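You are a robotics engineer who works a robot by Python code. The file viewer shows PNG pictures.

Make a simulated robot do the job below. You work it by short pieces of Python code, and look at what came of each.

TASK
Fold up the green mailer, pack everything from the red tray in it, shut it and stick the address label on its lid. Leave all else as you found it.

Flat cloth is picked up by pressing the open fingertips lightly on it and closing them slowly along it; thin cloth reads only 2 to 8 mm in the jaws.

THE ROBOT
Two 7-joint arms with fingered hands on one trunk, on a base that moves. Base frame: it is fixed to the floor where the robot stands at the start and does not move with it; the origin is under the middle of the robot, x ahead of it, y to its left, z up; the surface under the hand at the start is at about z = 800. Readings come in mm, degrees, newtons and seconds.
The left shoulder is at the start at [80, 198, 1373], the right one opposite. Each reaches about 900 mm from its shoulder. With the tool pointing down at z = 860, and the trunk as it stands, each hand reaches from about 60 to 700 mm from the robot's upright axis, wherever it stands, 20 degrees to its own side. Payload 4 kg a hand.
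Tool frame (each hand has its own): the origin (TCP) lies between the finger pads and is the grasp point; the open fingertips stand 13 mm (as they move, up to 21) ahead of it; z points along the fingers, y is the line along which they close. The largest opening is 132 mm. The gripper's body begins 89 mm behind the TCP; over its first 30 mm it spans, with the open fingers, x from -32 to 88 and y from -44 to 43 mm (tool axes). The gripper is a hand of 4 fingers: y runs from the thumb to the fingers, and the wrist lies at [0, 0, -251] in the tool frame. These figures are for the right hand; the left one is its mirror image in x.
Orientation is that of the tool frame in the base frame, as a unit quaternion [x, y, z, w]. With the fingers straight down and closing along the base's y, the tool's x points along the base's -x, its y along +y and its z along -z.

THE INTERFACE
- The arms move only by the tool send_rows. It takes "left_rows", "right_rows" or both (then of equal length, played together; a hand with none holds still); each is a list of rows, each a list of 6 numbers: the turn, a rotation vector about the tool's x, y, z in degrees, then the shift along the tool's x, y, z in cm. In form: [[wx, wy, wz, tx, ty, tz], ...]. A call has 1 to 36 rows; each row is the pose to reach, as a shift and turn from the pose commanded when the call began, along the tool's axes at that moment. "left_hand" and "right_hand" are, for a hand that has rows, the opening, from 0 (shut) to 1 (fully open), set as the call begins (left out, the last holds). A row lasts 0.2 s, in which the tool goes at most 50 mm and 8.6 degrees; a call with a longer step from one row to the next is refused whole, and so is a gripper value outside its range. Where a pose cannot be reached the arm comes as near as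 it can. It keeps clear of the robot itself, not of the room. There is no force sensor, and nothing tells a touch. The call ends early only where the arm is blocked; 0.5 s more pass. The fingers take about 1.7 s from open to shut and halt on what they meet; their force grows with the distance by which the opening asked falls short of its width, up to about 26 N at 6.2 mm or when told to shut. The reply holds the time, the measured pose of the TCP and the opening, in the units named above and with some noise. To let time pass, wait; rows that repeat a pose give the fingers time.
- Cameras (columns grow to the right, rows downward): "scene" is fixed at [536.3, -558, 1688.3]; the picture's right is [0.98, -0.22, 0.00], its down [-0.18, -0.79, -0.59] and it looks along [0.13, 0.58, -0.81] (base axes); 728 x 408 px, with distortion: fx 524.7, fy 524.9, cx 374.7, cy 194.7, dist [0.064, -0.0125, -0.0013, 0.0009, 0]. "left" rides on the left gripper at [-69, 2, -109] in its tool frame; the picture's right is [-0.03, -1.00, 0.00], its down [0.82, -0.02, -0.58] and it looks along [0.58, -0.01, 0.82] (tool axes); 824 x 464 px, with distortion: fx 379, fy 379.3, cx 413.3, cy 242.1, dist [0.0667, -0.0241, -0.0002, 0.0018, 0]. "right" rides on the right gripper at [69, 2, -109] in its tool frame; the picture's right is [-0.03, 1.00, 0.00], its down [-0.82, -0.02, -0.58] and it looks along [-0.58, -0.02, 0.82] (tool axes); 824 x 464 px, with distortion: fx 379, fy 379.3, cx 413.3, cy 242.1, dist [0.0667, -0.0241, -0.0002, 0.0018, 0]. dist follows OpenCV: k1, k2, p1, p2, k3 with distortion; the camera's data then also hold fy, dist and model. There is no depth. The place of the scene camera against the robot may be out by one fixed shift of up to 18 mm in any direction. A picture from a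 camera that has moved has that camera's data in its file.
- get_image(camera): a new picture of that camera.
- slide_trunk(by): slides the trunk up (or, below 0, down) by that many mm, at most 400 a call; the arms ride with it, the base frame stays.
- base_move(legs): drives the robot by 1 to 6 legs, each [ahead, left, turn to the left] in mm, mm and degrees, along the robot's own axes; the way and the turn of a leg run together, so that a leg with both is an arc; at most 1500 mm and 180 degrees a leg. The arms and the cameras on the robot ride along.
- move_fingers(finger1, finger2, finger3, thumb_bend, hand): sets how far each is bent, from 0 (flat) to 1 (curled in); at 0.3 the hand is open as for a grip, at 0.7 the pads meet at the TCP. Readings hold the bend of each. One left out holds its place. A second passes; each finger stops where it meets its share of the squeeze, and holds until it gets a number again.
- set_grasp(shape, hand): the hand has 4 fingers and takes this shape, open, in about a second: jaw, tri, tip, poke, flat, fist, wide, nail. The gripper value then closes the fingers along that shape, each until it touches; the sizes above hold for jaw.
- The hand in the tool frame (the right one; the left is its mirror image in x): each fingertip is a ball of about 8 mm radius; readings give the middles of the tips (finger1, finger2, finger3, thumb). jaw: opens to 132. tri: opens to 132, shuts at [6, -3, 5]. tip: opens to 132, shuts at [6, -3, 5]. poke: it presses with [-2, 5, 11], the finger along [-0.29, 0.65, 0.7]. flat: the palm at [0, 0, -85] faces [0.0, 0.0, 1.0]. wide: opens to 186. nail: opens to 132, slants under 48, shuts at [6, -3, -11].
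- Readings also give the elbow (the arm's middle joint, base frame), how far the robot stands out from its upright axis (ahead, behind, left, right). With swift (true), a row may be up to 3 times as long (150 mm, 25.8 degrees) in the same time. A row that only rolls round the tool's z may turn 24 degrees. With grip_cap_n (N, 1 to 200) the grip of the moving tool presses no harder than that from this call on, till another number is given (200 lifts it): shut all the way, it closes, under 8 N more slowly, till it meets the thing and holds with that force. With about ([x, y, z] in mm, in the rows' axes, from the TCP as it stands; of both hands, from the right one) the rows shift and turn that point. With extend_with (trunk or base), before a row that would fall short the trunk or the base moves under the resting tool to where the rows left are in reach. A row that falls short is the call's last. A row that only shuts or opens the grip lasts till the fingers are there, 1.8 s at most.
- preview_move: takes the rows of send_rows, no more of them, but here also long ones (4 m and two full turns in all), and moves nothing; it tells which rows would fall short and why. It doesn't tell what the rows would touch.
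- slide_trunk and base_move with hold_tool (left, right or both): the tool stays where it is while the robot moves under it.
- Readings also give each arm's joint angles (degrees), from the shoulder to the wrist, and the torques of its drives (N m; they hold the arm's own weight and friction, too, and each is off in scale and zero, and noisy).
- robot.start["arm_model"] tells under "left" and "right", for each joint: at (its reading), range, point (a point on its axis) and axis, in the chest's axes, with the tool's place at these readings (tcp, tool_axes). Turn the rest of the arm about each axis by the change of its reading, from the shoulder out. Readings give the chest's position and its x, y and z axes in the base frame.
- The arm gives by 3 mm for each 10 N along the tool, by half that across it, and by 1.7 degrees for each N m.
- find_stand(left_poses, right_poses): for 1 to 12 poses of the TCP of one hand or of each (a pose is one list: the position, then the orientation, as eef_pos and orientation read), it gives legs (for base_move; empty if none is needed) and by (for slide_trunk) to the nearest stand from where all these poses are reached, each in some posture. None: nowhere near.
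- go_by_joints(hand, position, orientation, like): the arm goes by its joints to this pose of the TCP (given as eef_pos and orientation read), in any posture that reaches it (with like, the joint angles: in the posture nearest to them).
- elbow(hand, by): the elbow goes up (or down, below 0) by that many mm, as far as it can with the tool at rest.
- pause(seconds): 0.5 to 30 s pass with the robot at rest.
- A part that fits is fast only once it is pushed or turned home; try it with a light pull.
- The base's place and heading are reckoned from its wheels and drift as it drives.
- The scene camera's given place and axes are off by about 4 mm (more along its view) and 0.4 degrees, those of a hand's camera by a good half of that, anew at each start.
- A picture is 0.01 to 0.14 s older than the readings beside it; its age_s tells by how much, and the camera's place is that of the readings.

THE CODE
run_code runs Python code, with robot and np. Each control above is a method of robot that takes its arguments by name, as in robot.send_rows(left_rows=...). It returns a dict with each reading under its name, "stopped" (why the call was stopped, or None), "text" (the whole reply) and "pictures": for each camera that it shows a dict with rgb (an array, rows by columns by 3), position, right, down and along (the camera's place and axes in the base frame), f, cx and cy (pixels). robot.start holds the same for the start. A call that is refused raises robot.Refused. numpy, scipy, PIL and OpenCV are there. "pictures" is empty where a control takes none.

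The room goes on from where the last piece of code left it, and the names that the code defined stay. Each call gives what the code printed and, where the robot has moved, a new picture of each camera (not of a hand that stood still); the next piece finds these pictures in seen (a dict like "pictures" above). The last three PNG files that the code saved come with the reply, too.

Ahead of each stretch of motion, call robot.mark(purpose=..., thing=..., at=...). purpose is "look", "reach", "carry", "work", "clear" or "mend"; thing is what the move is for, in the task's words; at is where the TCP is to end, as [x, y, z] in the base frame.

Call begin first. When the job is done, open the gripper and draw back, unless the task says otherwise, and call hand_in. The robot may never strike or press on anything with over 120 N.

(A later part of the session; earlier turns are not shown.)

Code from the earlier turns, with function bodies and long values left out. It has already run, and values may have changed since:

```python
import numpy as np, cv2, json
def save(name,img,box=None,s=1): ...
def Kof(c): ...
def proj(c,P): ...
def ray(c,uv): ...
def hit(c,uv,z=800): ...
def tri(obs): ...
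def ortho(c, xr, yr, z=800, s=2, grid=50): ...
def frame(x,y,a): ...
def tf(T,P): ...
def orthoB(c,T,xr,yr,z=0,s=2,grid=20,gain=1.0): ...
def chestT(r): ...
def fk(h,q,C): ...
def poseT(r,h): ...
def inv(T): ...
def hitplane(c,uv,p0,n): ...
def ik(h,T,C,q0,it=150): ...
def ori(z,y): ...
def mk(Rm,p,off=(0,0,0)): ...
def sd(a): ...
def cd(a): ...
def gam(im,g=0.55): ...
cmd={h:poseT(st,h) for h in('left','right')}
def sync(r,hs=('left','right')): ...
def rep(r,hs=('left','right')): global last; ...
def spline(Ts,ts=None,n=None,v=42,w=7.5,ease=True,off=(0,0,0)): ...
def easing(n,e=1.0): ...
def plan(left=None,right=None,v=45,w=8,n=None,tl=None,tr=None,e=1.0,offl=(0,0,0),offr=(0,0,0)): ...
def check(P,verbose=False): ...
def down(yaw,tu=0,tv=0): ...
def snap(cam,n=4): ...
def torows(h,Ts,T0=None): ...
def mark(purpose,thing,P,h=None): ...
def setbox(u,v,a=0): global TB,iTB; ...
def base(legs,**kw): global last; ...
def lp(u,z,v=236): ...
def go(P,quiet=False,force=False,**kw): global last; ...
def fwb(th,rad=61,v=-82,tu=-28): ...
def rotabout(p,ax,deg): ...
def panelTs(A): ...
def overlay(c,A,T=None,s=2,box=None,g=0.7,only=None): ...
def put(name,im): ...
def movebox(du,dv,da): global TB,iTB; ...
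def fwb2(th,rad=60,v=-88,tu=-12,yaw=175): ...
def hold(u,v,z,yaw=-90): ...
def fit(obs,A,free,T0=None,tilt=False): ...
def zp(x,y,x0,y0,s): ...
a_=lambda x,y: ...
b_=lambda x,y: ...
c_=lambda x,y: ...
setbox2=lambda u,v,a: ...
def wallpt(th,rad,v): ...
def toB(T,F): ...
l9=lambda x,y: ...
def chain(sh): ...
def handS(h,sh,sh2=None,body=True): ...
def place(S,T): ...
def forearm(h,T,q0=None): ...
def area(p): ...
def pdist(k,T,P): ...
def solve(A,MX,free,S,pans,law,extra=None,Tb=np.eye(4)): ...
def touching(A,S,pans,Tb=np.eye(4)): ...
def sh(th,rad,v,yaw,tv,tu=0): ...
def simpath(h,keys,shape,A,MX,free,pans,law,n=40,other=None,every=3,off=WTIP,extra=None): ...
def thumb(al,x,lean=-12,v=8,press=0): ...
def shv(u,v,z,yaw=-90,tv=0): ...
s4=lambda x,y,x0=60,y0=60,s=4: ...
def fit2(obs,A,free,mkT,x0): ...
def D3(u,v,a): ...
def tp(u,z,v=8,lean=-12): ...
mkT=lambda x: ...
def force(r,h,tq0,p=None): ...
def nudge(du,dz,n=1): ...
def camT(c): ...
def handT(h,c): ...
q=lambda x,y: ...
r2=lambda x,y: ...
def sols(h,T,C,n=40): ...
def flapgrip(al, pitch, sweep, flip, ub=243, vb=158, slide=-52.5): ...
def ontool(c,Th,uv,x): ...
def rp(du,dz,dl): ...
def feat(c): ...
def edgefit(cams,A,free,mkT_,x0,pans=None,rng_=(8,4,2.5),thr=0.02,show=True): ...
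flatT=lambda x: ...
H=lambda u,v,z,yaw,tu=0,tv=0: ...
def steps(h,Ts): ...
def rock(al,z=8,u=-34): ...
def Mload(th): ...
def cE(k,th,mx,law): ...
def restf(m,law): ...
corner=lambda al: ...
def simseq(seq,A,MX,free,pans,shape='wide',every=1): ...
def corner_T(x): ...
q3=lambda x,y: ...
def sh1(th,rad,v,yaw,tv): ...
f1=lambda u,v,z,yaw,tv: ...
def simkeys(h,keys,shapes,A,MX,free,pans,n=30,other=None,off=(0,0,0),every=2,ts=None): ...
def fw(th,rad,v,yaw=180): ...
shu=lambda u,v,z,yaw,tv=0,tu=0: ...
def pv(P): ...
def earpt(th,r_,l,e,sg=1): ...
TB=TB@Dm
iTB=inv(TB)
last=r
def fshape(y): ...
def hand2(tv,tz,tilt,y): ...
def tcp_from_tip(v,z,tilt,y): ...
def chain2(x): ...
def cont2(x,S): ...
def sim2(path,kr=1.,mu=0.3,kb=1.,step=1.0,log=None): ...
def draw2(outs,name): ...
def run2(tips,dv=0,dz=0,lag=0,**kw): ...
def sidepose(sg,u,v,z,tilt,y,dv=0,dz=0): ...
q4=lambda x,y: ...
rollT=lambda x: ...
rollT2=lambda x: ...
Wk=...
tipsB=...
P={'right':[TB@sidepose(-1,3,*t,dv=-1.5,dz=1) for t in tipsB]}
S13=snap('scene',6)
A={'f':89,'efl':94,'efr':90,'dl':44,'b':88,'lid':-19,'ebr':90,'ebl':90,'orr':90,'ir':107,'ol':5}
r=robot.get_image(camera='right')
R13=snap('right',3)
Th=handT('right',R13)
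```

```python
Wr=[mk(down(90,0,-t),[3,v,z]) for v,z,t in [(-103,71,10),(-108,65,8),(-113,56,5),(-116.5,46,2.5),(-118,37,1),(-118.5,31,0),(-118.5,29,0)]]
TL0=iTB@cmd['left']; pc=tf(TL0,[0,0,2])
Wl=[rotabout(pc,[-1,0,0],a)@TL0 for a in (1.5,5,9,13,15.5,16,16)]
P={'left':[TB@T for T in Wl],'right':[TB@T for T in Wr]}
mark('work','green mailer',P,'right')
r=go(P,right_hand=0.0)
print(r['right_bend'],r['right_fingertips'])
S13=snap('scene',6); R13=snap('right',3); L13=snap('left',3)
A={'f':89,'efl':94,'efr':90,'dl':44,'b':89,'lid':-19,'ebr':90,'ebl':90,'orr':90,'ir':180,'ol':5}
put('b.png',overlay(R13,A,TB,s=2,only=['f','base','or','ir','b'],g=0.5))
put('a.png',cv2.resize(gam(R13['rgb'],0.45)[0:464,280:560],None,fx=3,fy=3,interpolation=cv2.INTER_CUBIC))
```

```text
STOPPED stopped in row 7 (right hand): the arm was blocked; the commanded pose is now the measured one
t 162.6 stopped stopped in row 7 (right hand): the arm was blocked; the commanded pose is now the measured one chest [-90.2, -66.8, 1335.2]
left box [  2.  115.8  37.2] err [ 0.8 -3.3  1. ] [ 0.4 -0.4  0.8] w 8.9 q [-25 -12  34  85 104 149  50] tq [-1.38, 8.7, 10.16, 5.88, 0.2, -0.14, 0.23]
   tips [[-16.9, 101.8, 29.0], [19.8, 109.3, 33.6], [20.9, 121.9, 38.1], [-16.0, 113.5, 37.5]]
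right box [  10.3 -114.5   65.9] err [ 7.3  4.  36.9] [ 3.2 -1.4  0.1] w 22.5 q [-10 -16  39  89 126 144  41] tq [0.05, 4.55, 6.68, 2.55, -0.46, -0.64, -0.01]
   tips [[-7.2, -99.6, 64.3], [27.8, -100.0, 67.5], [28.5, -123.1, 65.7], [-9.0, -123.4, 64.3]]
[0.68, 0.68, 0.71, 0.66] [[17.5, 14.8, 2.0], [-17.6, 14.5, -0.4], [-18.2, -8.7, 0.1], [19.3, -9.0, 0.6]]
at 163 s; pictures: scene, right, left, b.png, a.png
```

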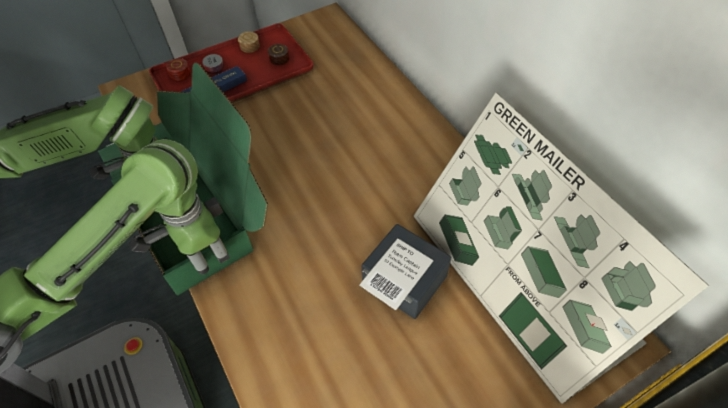

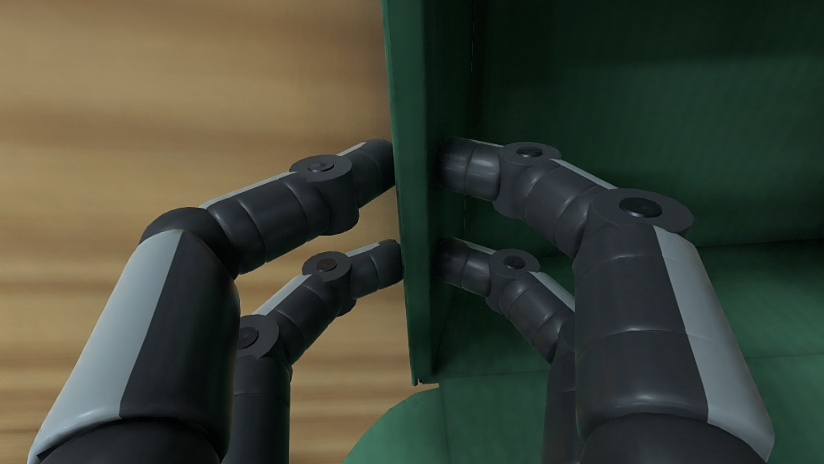

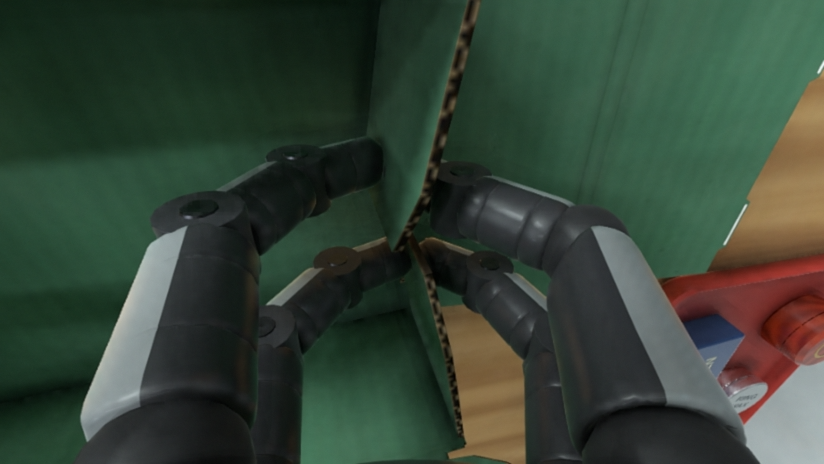

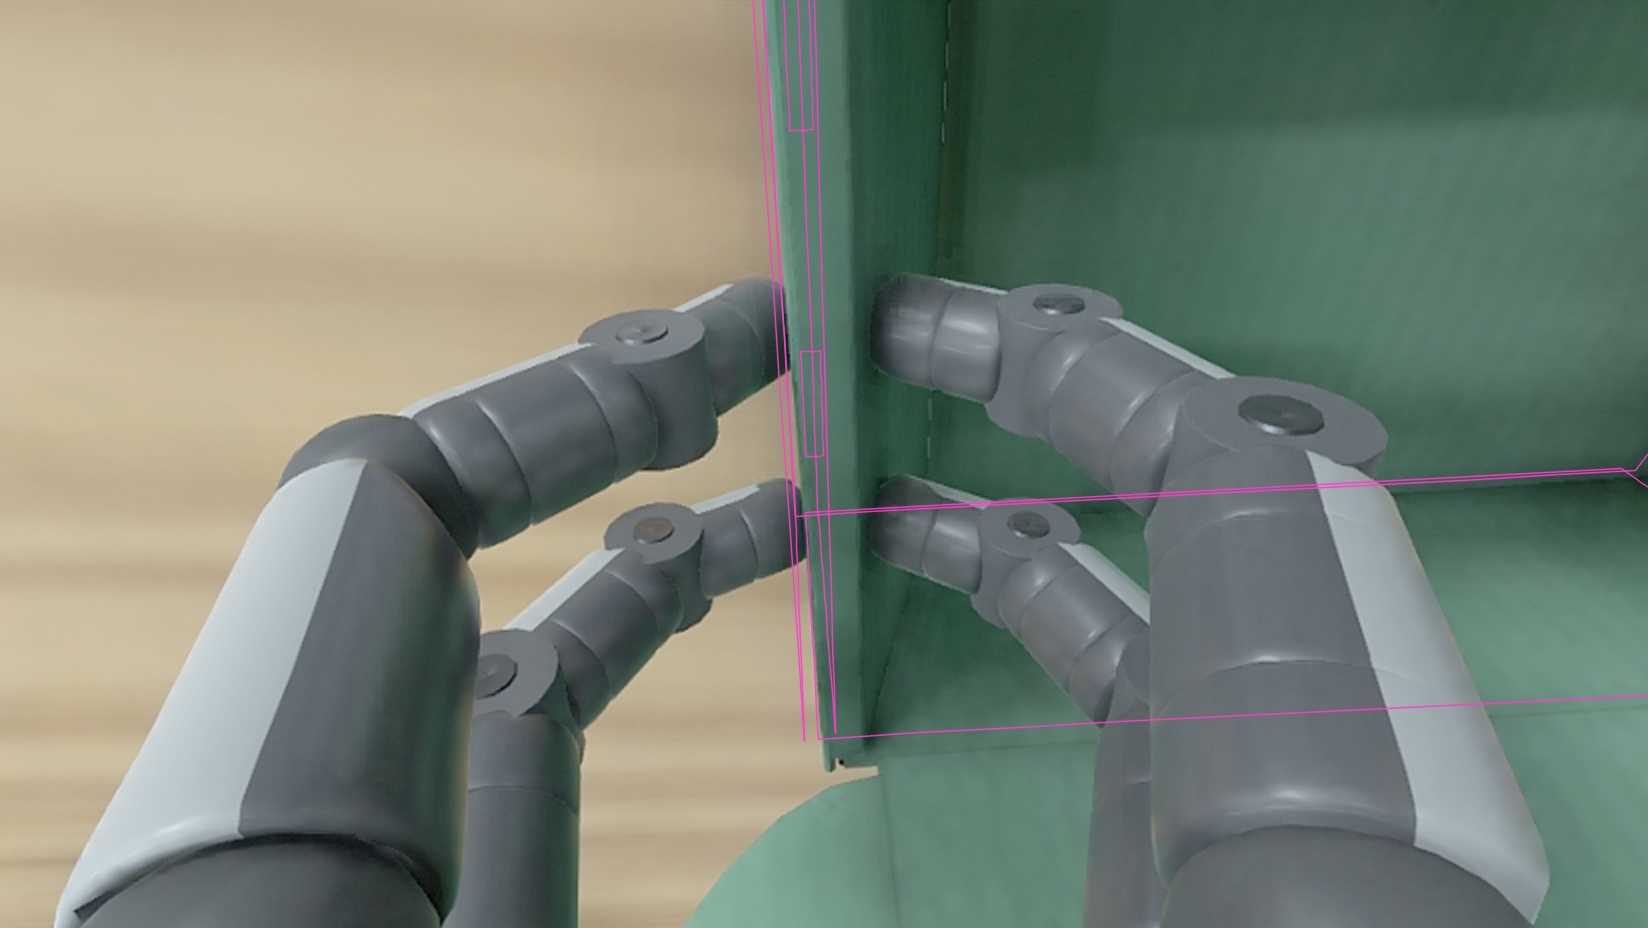

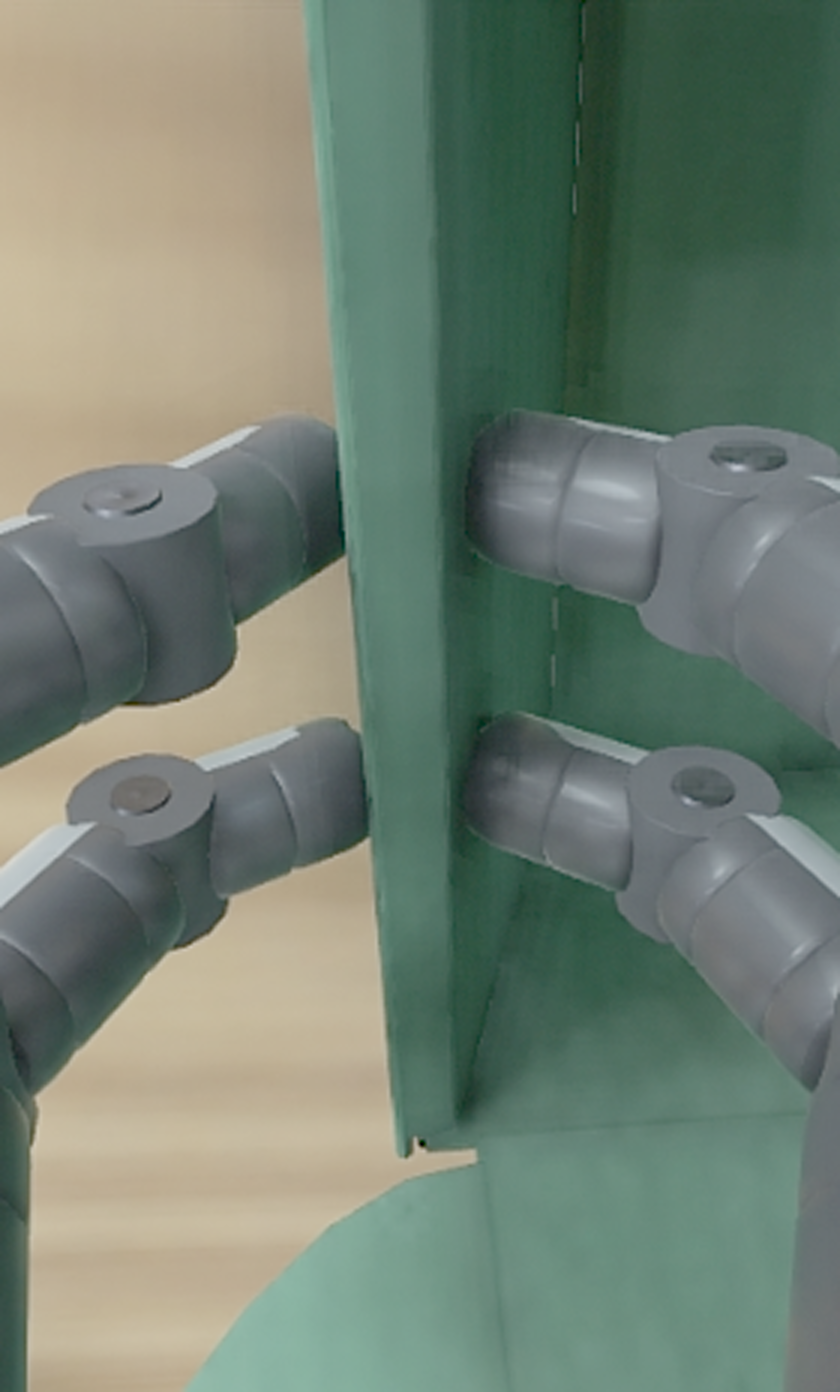

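```python
tqR=np.array([-0.1,7.0,10.8,5.6,0,0,0])
print(force(last,'right',tqR))
sync(last)
T0=iTB@cmd['right']; p=T0[:3,3]
Wr=[mk(down(90,0,-t),p+d) for d,t in [([-1,-1,3],2.2),([-2,-2.5,6],0.8),([-3,-3,7],0),([-3,-3,7],0)]]
P={'right':[TB@T for T in Wr]}
mark('mend','green mailer',P,'right')
r=go(P); print(force(r,'right',tqR),r['right_fingertips']); rep(r,('left',))
S13=snap('scene',6); R13=snap('right',3); L13=snap('left',3)
put('b.png',overlay(R13,A,TB,s=2,only=['f','base','or','ir','b'],g=0.5))
put('a.png',cv2.resize(gam(R13['rgb'],0.45)[0:464,280:560],None,fx=3,fy=3,interpolation=cv2.INTER_CUBIC))
```

```text
(array([  3.72450477,  -0.37284803, -12.42535641]), array([-0.2,  0.3, -0.2,  0.1, -0.1,  0. , -0. ]))
t 163.7 stopped None chest [-93.4, -65.6, 1335.6]
right box [   6.7 -115.    68.8] err [-0.6  2.5 -4.1] [ 0.1 -0.1 -0.2] w 21.6 q [-12 -16  42  87 121 147  40] tq [0.5, 7.33, 10.73, 5.85, -0.27, -0.19, -0.08]
   tips [[-11.5, -101.2, 66.4], [24.6, -99.8, 67.6], [24.3, -124.3, 67.8], [-12.7, -123.9, 66.7]]
(array([-0.08234472, -1.33350598,  0.63656054]), array([ 0.1,  0.2, -0.2,  0.1,  0. ,  0. , -0.1])) [[18.2, 13.7, 2.4], [-17.9, 15.2, 1.3], [-17.7, -9.3, 1.0], [19.4, -9.0, 2.0]]
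t 163.7 stopped None chest [-93.4, -65.6, 1335.6]
left box [  0.6 117.7  39. ] err [-1.4  1.9  1.8] [-0.1  0.1  0.1] w 8.9 q [-25 -12  34  85 104 150  50] tq [-0.73, 7.83, 10.43, 5.99, -0.52, -0.53, 0.19]
   tips [[-18.2, 103.7, 30.9], [18.4, 111.3, 35.4], [19.6, 122.4, 40.0], [-17.6, 116.3, 39.7]]
at 164 s; pictures: scene, right, b.png, a.png
```

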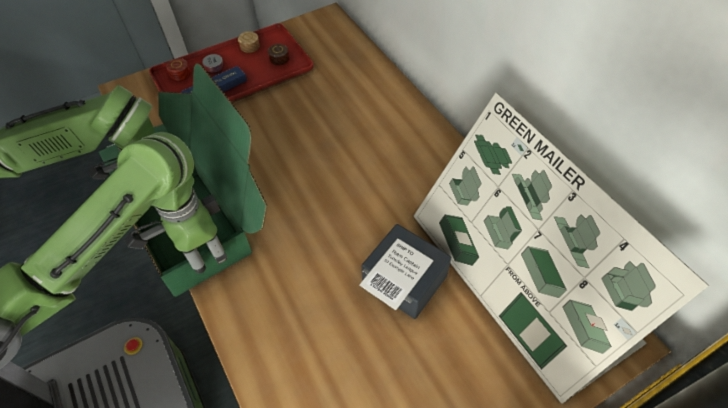

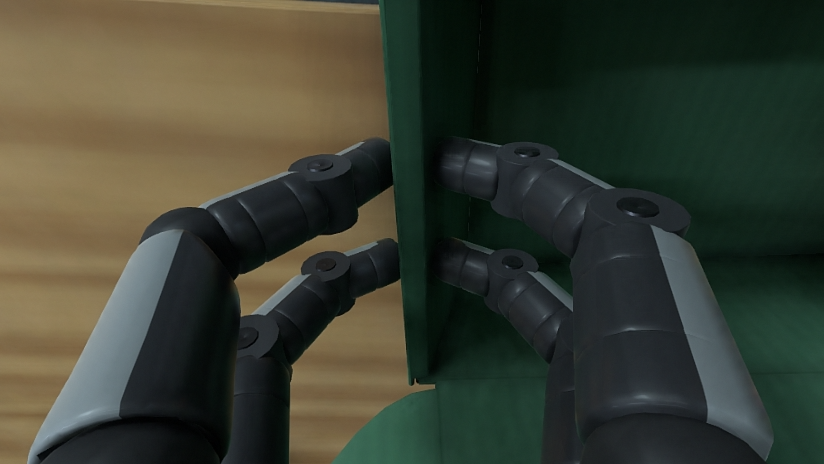

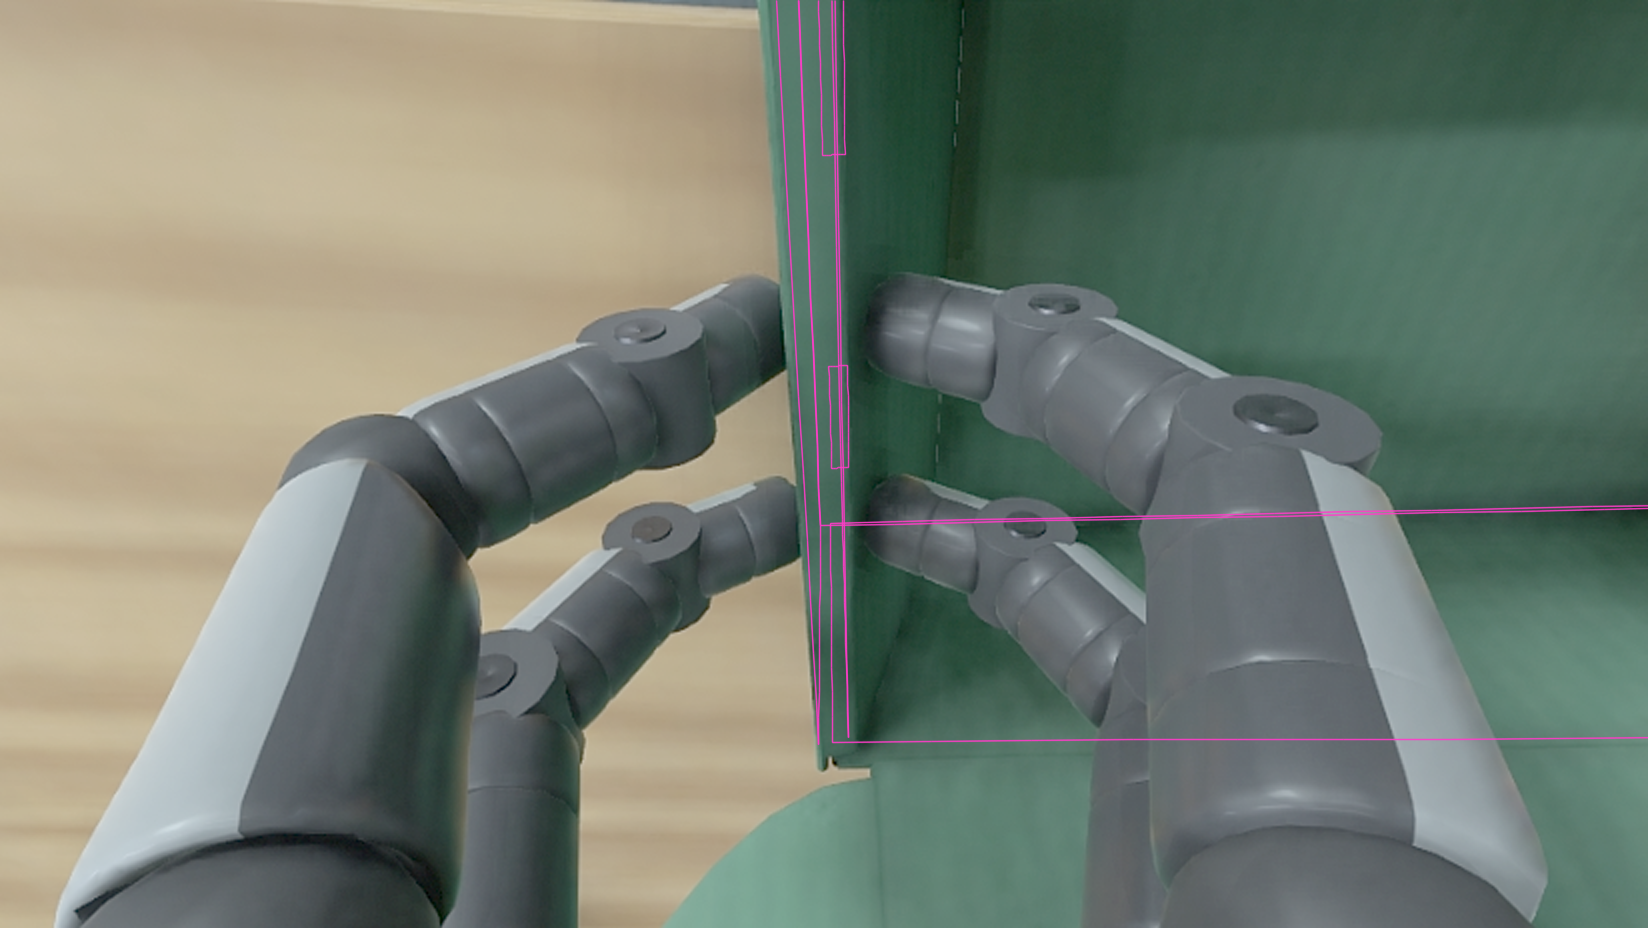

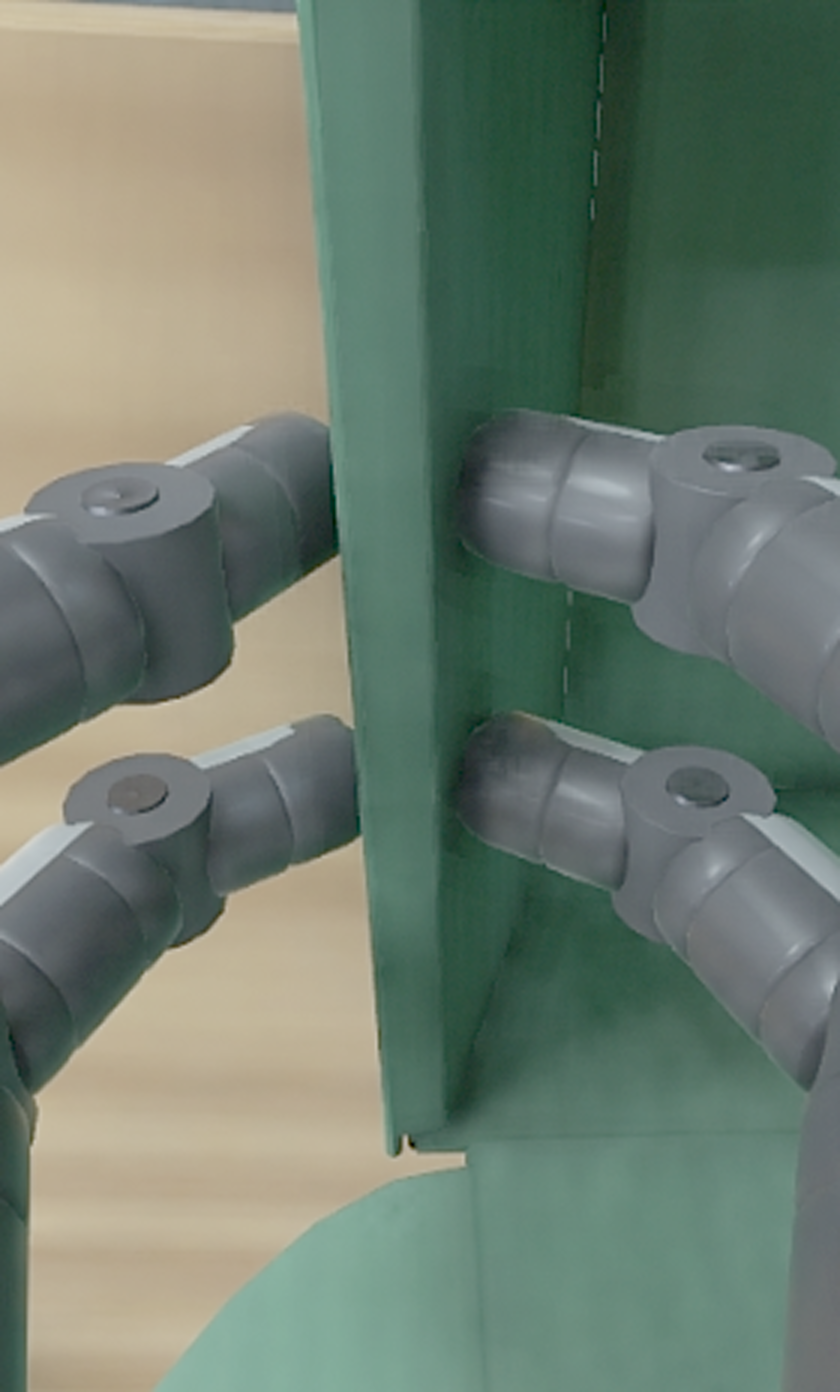

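```python
print((iTB@cmd['right'])[:3,3])
Wr=[mk(down(90,0,0),[5,v,z]) for v,z in [(-110,71),(-104.5,68),(-103.5,59),(-103.5,49),(-103.5,43)]]
P={'right':[TB@T for T in Wr]}
mark('mend','green mailer',P,'right')
r=go(P,right_hand=0.195); print(force(r,'right',tqR),r['right_fingertips'])
R14=snap('right',1)
Wr=[mk(down(90,0,0),[5,v,z]) for v,z in [(-110,42),(-116,41),(-117.5,41),(-117.5,41),(-117.5,41)]]
P={'right':[TB@T for T in Wr]}
mark('work','green mailer',P,'right')
r=go(P,right_hand=0.0); print(force(r,'right',tqR),r['right_fingertips']); rep(r,('left',))
S13=snap('scene',6); R13=snap('right',3); L13=snap('left',3)
put('c.png',overlay(R14,{**A,'ir':149},TB,s=1,only=['f','base','or','ir','b'],g=0.5))
put('b.png',overlay(R13,A,TB,s=2,only=['f','base','or','ir','b'],g=0.5))
put('a.png',cv2.resize(gam(R13['rgb'],0.45)[0:464,280:560],None,fx=3,fy=3,interpolation=cv2.INTER_CUBIC))
```

```text
[   7.26664104 -117.45762829   72.9       ]
t 165.1 stopped None chest [-93.5, -65.6, 1335.6]
right box [   2.7 -102.1   39.8] err [-2.3  1.4 -3.2] [-0.3  0.2  0.3] w 43.4 q [-15 -14  35  88 126 140  47] tq [0.56, 6.44, 10.08, 5.69, -0.21, -0.16, 0.08]
   tips [[-15.1, -69.9, 34.0], [20.7, -70.2, 34.1], [20.6, -130.8, 35.5], [-14.7, -130.6, 35.4]]
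(array([-0.65136226, -1.47225733, -0.16804825]), array([ 0.2, -0. , -0.3,  0.3,  0.1, -0. ,  0.1])) [[17.6, 32.3, 5.7], [-18.2, 31.8, 5.5], [-17.8, -28.8, 4.4], [17.5, -28.4, 4.6]]
t 166.7 stopped None chest [-93.6, -65.6, 1335.7]
right box [   3.3 -116.1   37.9] err [-1.7  1.4 -3.1] [-0.3  0.1  0.2] w 24.2 q [-12 -14  34  88 126 139  45] tq [0.65, 6.67, 9.89, 4.92, -0.44, -0.03, -0.03]
   tips [[-14.8, -97.4, 34.3], [21.5, -96.6, 34.8], [20.5, -129.9, 35.9], [-14.4, -129.7, 35.5]]
(array([-0.99841662, -1.90536138, -0.92280668]), array([ 0.1,  0.6, -0.1, -0.2, -0. ,  0.1, -0. ])) [[18.0, 18.7, 3.5], [-18.3, 19.4, 3.0], [-17.2, -13.9, 2.1], [17.7, -13.6, 2.5]]
t 166.7 stopped None chest [-93.6, -65.6, 1335.7]
left box [  0.7 117.7  39.1] err [-1.2  1.9  1.9] [0.  0.1 0. ] w 8.9 q [-25 -12  34  85 104 150  50] tq [-0.91, 7.53, 10.28, 6.0, -0.31, -0.39, 0.25]
   tips [[-17.9, 104.0, 31.5], [18.5, 111.3, 35.5], [19.8, 122.4, 40.1], [-17.4, 116.4, 39.8]]
at 167 s; pictures: scene, right, c.png, b.png, a.png
```

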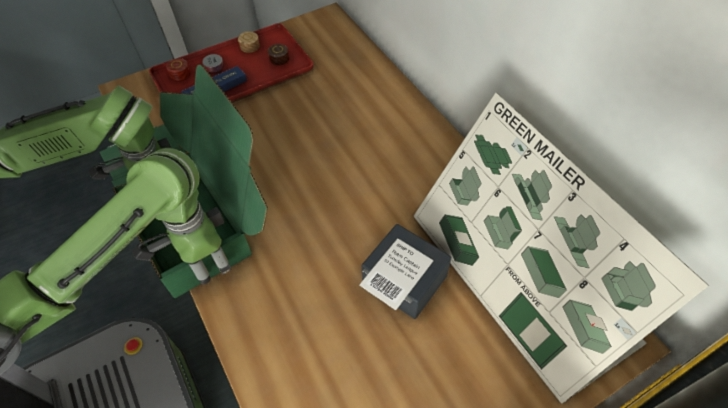

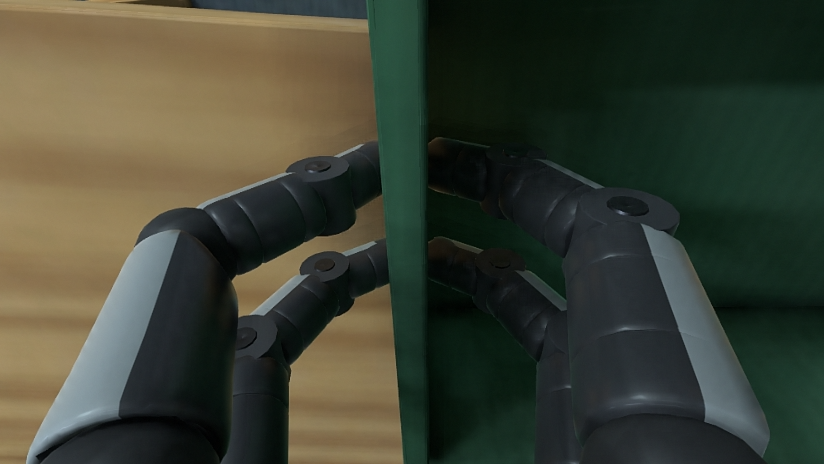

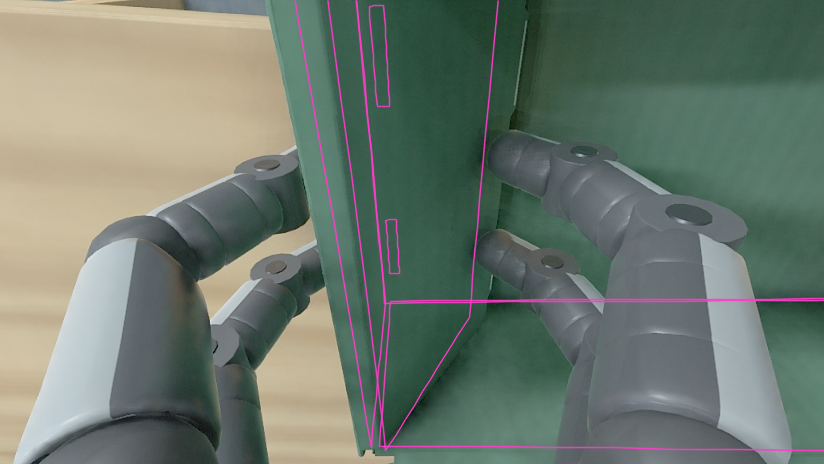

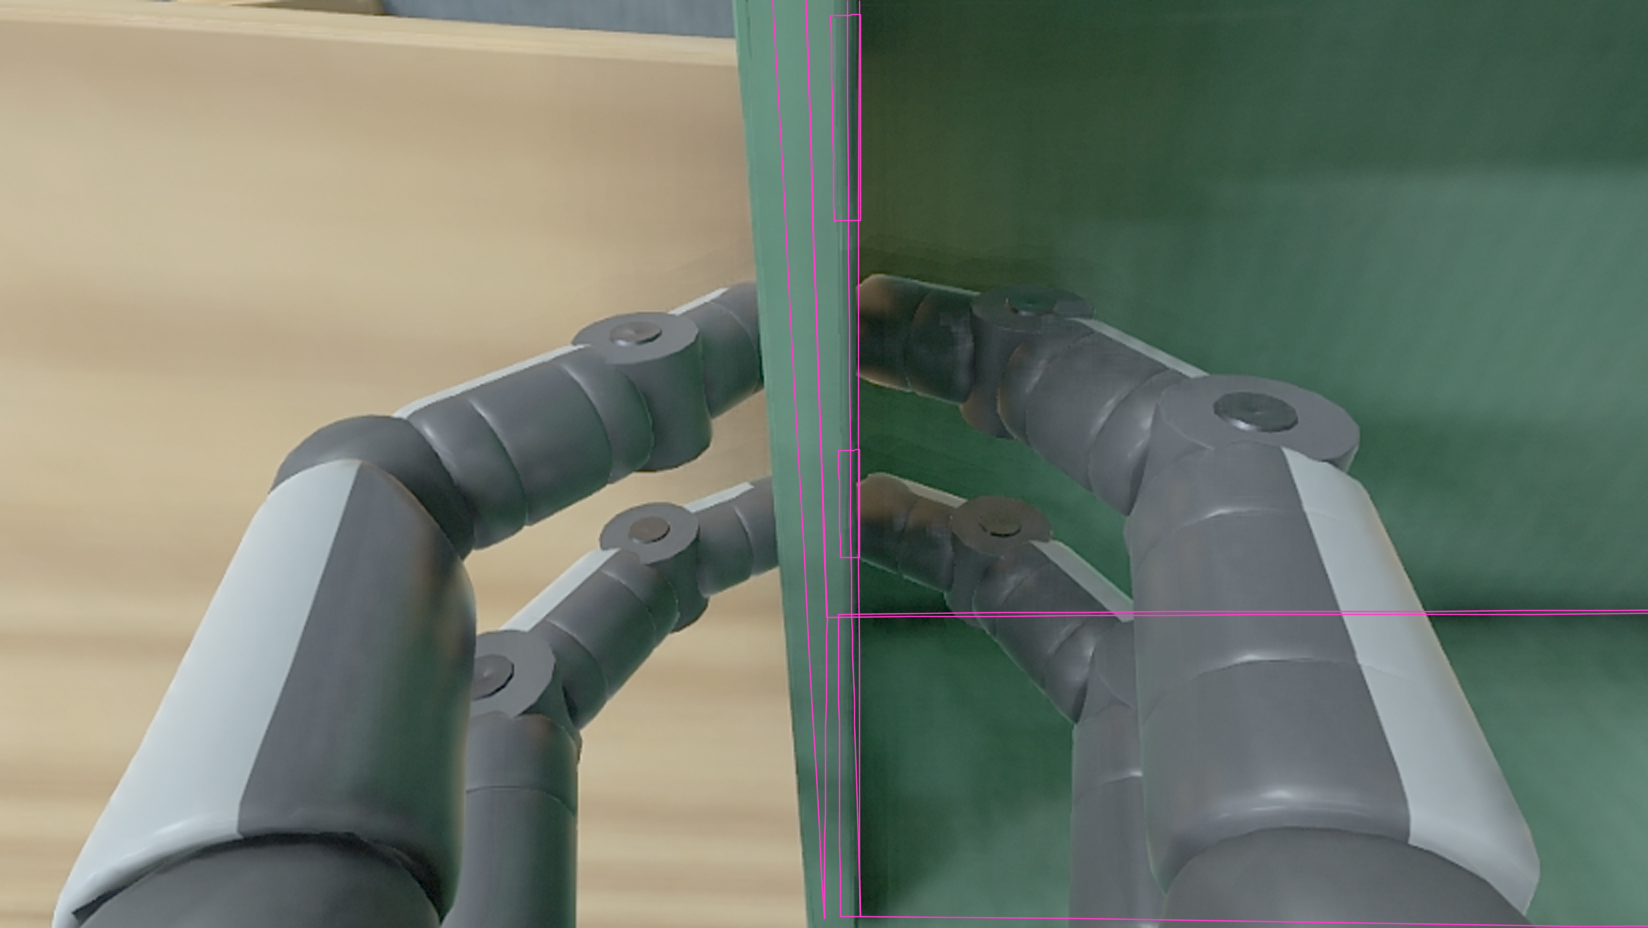

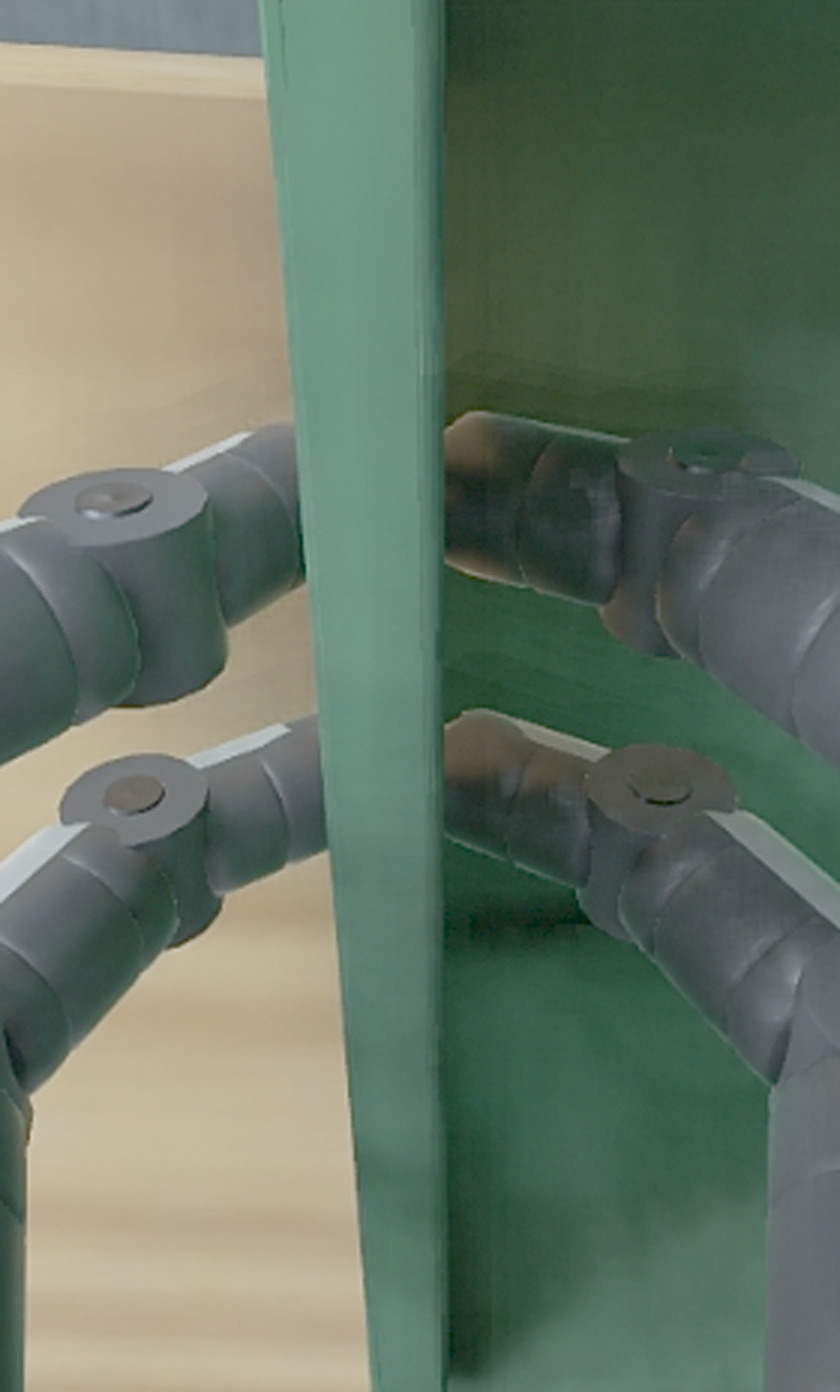

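```python
TR0=iTB@cmd['right']
def shz(T,dz): T=T.copy(); T[2,3]+=dz; return T
P={'right':[TB@shz(TR0,d) for d in (-3,-6,-7)]}
mark('work','green mailer',P,'right')
r=go(P); print(force(r,'right',tqR),r['right_fingertips']); print(r['text'][:200]); print([k for k in r])
R14=snap('right',2)
put('c.png',overlay(R14,A,TB,s=1,only=['f','base','or','ir','b'],g=0.5))
```

```text
t 168.4 stopped None chest [-95.3, -66.4, 1337.0]
right box [   5.2 -117.4   35.2] err [0.2 0.1 1.2] [-0.4 -0.   0.2] w 17.4 q [-12 -14  34  88 127 138  46] tq [-0.89, 4.9, 7.79, 3.34, 0.7, 0.18, 0.0]
   tips [[-12.9, -107.3, 34.0], [23.5, -106.3, 34.3], [23.5, -125.0, 34.5], [-13.3, -124.6, 33.0]]
(array([ 1.7224994 ,  2.92875103, -9.15032048]), array([ 0.1,  0.1, -0.1,  0.1,  0.1, -0. , -0. ])) [[18.1, 10.2, 1.1], [-18.3, 11.1, 0.8], [-18.3, -7.6, 0.8], [18.5, -7.1, 2.2]]
clock: 168.4
left_eef_pos: [251.6, 171.5, 838.2]
left_orientation: [0.975, 0.174, -0.029, -0.132]
left_width: 8.6
left_shape: wide
left_bend: [0.66, 0.71, 0.72, 0.76]
left_fingertips: [[-17.9, 16.1, 3
['stopped', 'text', 'clock', 'left_eef_pos', 'left_orientation', 'left_width', 'left_shape', 'left_bend', 'left_fingertips', 'left_joint angles', 'left_joint torques', 'left_elbow', 'right_eef_pos', 'right_orientation', 'right_width', 'right_shape', 'right_bend', 'right_fingertips', 'right_joint angles', 'right_joint torques', 'right_elbow', "right joints allow a turn about the tool's z of", 'trunk travel left (down, up)', 'robot x, y, heading', 'stands out', 'chest position', 'chest axes', 'pictures']
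at 168 s; pictures: scene, c.png
```

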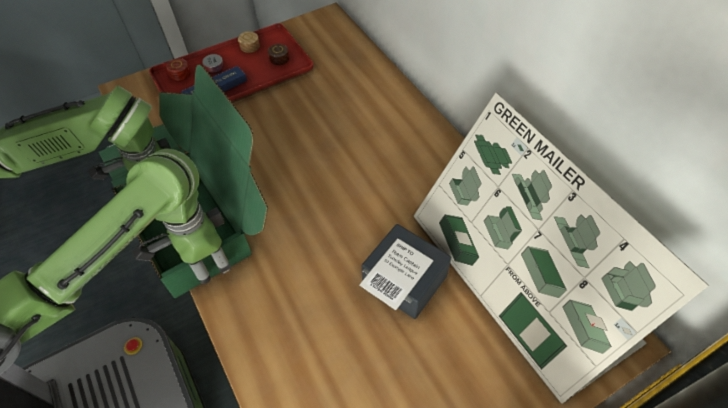

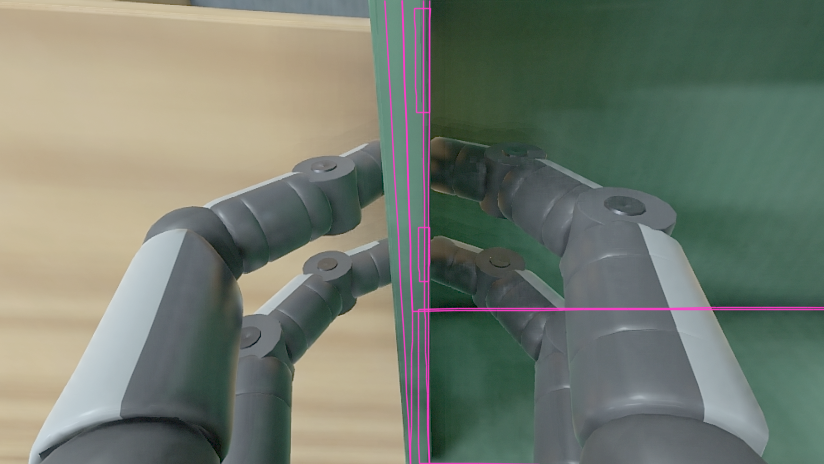

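```python
import inspect
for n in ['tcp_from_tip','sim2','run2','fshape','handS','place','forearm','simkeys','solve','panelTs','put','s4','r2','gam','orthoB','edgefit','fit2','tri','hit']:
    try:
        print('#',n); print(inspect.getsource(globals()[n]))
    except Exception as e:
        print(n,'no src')
cs=snap('scene'); cl=snap('left'); cr=snap('right')
from PIL import Image
Image.fromarray(cv2.resize(gam(cs['rgb'],0.8),None,fx=2,fy=2,interpolation=cv2.INTER_CUBIC)).save('s.png')
Image.fromarray(cv2.resize(gam(cl['rgb'],0.8),None,fx=1.5,fy=1.5,interpolation=cv2.INTER_CUBIC)).save('l.png')
Image.fromarray(cv2.resize(gam(cr['rgb'],0.8),None,fx=1.5,fy=1.5,interpolation=cv2.INTER_CUBIC)).save('r.png')
rep(last)
```

```text
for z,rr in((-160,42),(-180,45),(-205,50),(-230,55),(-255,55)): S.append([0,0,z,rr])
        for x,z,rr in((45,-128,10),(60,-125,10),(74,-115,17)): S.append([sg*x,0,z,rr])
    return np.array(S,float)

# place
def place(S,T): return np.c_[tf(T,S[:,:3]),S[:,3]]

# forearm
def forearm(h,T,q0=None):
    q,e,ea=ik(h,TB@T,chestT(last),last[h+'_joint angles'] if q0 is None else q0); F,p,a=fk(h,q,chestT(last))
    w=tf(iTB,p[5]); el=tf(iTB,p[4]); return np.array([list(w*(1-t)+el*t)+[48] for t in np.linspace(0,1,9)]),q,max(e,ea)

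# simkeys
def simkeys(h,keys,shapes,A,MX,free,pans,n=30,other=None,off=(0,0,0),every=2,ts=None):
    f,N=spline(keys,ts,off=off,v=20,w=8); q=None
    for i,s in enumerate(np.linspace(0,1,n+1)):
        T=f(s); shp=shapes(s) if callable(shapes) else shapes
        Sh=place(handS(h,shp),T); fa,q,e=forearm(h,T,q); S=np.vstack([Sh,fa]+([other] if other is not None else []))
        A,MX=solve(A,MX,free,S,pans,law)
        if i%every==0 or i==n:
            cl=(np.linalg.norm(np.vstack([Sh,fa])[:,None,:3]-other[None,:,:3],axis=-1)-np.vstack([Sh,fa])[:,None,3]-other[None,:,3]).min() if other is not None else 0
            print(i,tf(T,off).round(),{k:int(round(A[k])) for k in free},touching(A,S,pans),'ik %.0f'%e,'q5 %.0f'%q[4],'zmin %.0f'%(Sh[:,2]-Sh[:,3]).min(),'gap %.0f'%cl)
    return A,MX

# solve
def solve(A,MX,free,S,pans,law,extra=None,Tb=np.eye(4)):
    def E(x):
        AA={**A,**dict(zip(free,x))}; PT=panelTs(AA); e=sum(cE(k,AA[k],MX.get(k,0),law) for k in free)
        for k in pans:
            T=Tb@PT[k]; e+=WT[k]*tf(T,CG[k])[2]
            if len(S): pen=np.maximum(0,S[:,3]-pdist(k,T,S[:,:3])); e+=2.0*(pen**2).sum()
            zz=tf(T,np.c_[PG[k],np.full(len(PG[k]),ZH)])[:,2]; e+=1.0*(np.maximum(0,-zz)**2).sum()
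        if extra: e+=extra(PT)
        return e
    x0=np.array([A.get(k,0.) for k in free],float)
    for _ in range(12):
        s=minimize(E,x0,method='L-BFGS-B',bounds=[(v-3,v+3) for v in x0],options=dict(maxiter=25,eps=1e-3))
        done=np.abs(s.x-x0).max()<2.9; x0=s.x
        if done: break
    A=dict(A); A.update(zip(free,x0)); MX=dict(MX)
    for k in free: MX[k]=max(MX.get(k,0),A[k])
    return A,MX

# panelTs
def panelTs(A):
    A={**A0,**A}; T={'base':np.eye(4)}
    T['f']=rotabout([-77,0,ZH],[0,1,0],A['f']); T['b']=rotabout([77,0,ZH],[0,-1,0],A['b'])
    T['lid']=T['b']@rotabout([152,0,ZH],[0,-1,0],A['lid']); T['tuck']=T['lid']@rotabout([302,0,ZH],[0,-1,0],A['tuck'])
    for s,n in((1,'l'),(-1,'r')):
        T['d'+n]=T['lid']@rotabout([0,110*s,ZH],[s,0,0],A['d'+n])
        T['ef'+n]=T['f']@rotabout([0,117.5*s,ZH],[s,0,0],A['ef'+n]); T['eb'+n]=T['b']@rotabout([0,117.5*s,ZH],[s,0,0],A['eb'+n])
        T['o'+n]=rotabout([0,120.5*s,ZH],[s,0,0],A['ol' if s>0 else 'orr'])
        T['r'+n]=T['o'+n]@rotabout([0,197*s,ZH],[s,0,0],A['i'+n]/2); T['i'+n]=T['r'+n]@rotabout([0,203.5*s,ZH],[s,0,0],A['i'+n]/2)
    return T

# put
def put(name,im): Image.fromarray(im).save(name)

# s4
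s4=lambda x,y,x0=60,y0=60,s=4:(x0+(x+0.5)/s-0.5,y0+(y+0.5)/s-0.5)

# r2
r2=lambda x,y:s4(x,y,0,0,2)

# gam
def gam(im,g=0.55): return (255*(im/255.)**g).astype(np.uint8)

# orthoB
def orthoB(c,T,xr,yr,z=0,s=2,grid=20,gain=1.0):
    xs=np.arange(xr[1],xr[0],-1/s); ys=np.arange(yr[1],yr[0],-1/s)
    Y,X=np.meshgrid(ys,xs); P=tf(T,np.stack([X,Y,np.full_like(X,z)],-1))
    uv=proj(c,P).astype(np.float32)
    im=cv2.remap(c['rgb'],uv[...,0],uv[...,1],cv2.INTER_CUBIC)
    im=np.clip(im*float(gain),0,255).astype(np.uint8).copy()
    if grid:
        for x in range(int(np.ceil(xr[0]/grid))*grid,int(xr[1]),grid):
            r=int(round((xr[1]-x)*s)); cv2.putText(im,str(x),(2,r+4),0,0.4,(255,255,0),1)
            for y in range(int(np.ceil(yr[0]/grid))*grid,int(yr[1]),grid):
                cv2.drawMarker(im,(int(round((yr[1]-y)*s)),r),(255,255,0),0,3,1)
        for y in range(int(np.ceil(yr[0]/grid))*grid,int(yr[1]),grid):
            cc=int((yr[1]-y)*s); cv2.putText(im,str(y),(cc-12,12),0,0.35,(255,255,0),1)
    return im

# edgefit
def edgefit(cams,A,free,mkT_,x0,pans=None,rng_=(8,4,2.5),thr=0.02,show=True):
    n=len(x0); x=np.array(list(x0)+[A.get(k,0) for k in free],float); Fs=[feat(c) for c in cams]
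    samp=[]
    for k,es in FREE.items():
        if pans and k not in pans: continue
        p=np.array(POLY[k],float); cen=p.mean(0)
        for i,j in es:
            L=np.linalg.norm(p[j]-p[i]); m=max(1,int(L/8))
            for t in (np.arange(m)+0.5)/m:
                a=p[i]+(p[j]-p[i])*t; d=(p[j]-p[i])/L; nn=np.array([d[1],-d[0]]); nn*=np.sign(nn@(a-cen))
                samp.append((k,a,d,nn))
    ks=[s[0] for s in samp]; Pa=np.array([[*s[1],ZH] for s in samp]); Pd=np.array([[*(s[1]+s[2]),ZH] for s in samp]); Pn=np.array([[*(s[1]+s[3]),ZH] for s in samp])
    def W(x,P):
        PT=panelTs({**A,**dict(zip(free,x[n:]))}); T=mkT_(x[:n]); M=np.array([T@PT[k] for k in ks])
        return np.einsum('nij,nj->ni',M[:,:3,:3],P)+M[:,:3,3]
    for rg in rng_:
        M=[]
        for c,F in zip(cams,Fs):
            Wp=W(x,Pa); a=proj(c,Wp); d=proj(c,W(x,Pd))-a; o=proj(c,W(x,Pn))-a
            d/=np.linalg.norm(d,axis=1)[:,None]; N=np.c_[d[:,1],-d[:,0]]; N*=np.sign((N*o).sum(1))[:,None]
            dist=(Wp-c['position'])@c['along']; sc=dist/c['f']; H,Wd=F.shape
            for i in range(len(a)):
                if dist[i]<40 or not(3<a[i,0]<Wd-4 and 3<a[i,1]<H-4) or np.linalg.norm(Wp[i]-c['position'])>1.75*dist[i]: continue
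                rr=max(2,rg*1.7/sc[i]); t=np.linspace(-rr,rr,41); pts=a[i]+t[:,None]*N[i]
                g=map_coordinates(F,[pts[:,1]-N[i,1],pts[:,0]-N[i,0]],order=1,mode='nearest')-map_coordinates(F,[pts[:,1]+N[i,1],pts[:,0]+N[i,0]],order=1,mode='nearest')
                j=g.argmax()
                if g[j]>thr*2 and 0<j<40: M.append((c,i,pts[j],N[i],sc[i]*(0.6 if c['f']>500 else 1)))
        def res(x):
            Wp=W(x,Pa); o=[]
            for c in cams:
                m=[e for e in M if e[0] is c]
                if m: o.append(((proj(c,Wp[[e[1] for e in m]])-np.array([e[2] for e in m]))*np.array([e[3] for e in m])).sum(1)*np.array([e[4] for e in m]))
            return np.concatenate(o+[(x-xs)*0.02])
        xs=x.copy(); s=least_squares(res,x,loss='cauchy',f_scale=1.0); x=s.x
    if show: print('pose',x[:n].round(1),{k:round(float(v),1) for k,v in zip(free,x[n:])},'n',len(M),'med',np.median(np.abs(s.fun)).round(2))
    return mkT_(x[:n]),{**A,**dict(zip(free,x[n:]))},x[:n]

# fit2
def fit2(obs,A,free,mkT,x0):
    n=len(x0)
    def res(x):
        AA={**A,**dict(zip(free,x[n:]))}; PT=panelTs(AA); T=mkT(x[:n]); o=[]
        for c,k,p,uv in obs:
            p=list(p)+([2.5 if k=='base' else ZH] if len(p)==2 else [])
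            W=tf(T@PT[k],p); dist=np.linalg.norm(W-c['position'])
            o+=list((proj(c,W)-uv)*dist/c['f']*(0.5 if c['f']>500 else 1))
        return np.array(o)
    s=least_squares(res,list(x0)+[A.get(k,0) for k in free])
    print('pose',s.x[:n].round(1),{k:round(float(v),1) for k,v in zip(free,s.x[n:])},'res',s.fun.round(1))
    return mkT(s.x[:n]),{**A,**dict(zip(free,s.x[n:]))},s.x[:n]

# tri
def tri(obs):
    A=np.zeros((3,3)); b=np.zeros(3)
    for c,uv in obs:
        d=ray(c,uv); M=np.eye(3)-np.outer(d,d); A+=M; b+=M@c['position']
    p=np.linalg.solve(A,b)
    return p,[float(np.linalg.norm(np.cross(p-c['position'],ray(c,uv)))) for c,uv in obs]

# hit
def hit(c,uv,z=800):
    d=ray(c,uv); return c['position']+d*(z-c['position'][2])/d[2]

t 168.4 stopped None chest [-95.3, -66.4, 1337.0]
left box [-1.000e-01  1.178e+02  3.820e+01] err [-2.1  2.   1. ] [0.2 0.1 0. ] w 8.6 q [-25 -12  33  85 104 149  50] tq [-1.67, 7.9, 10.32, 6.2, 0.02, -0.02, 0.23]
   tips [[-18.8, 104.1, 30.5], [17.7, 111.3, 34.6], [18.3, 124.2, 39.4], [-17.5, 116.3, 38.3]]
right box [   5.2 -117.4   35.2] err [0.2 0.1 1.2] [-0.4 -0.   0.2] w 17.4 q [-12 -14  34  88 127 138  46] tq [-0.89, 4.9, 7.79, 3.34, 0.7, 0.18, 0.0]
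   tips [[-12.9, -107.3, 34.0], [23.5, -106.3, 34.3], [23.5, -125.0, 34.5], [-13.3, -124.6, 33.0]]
at 168 s; pictures: s.png, l.png, r.png
```

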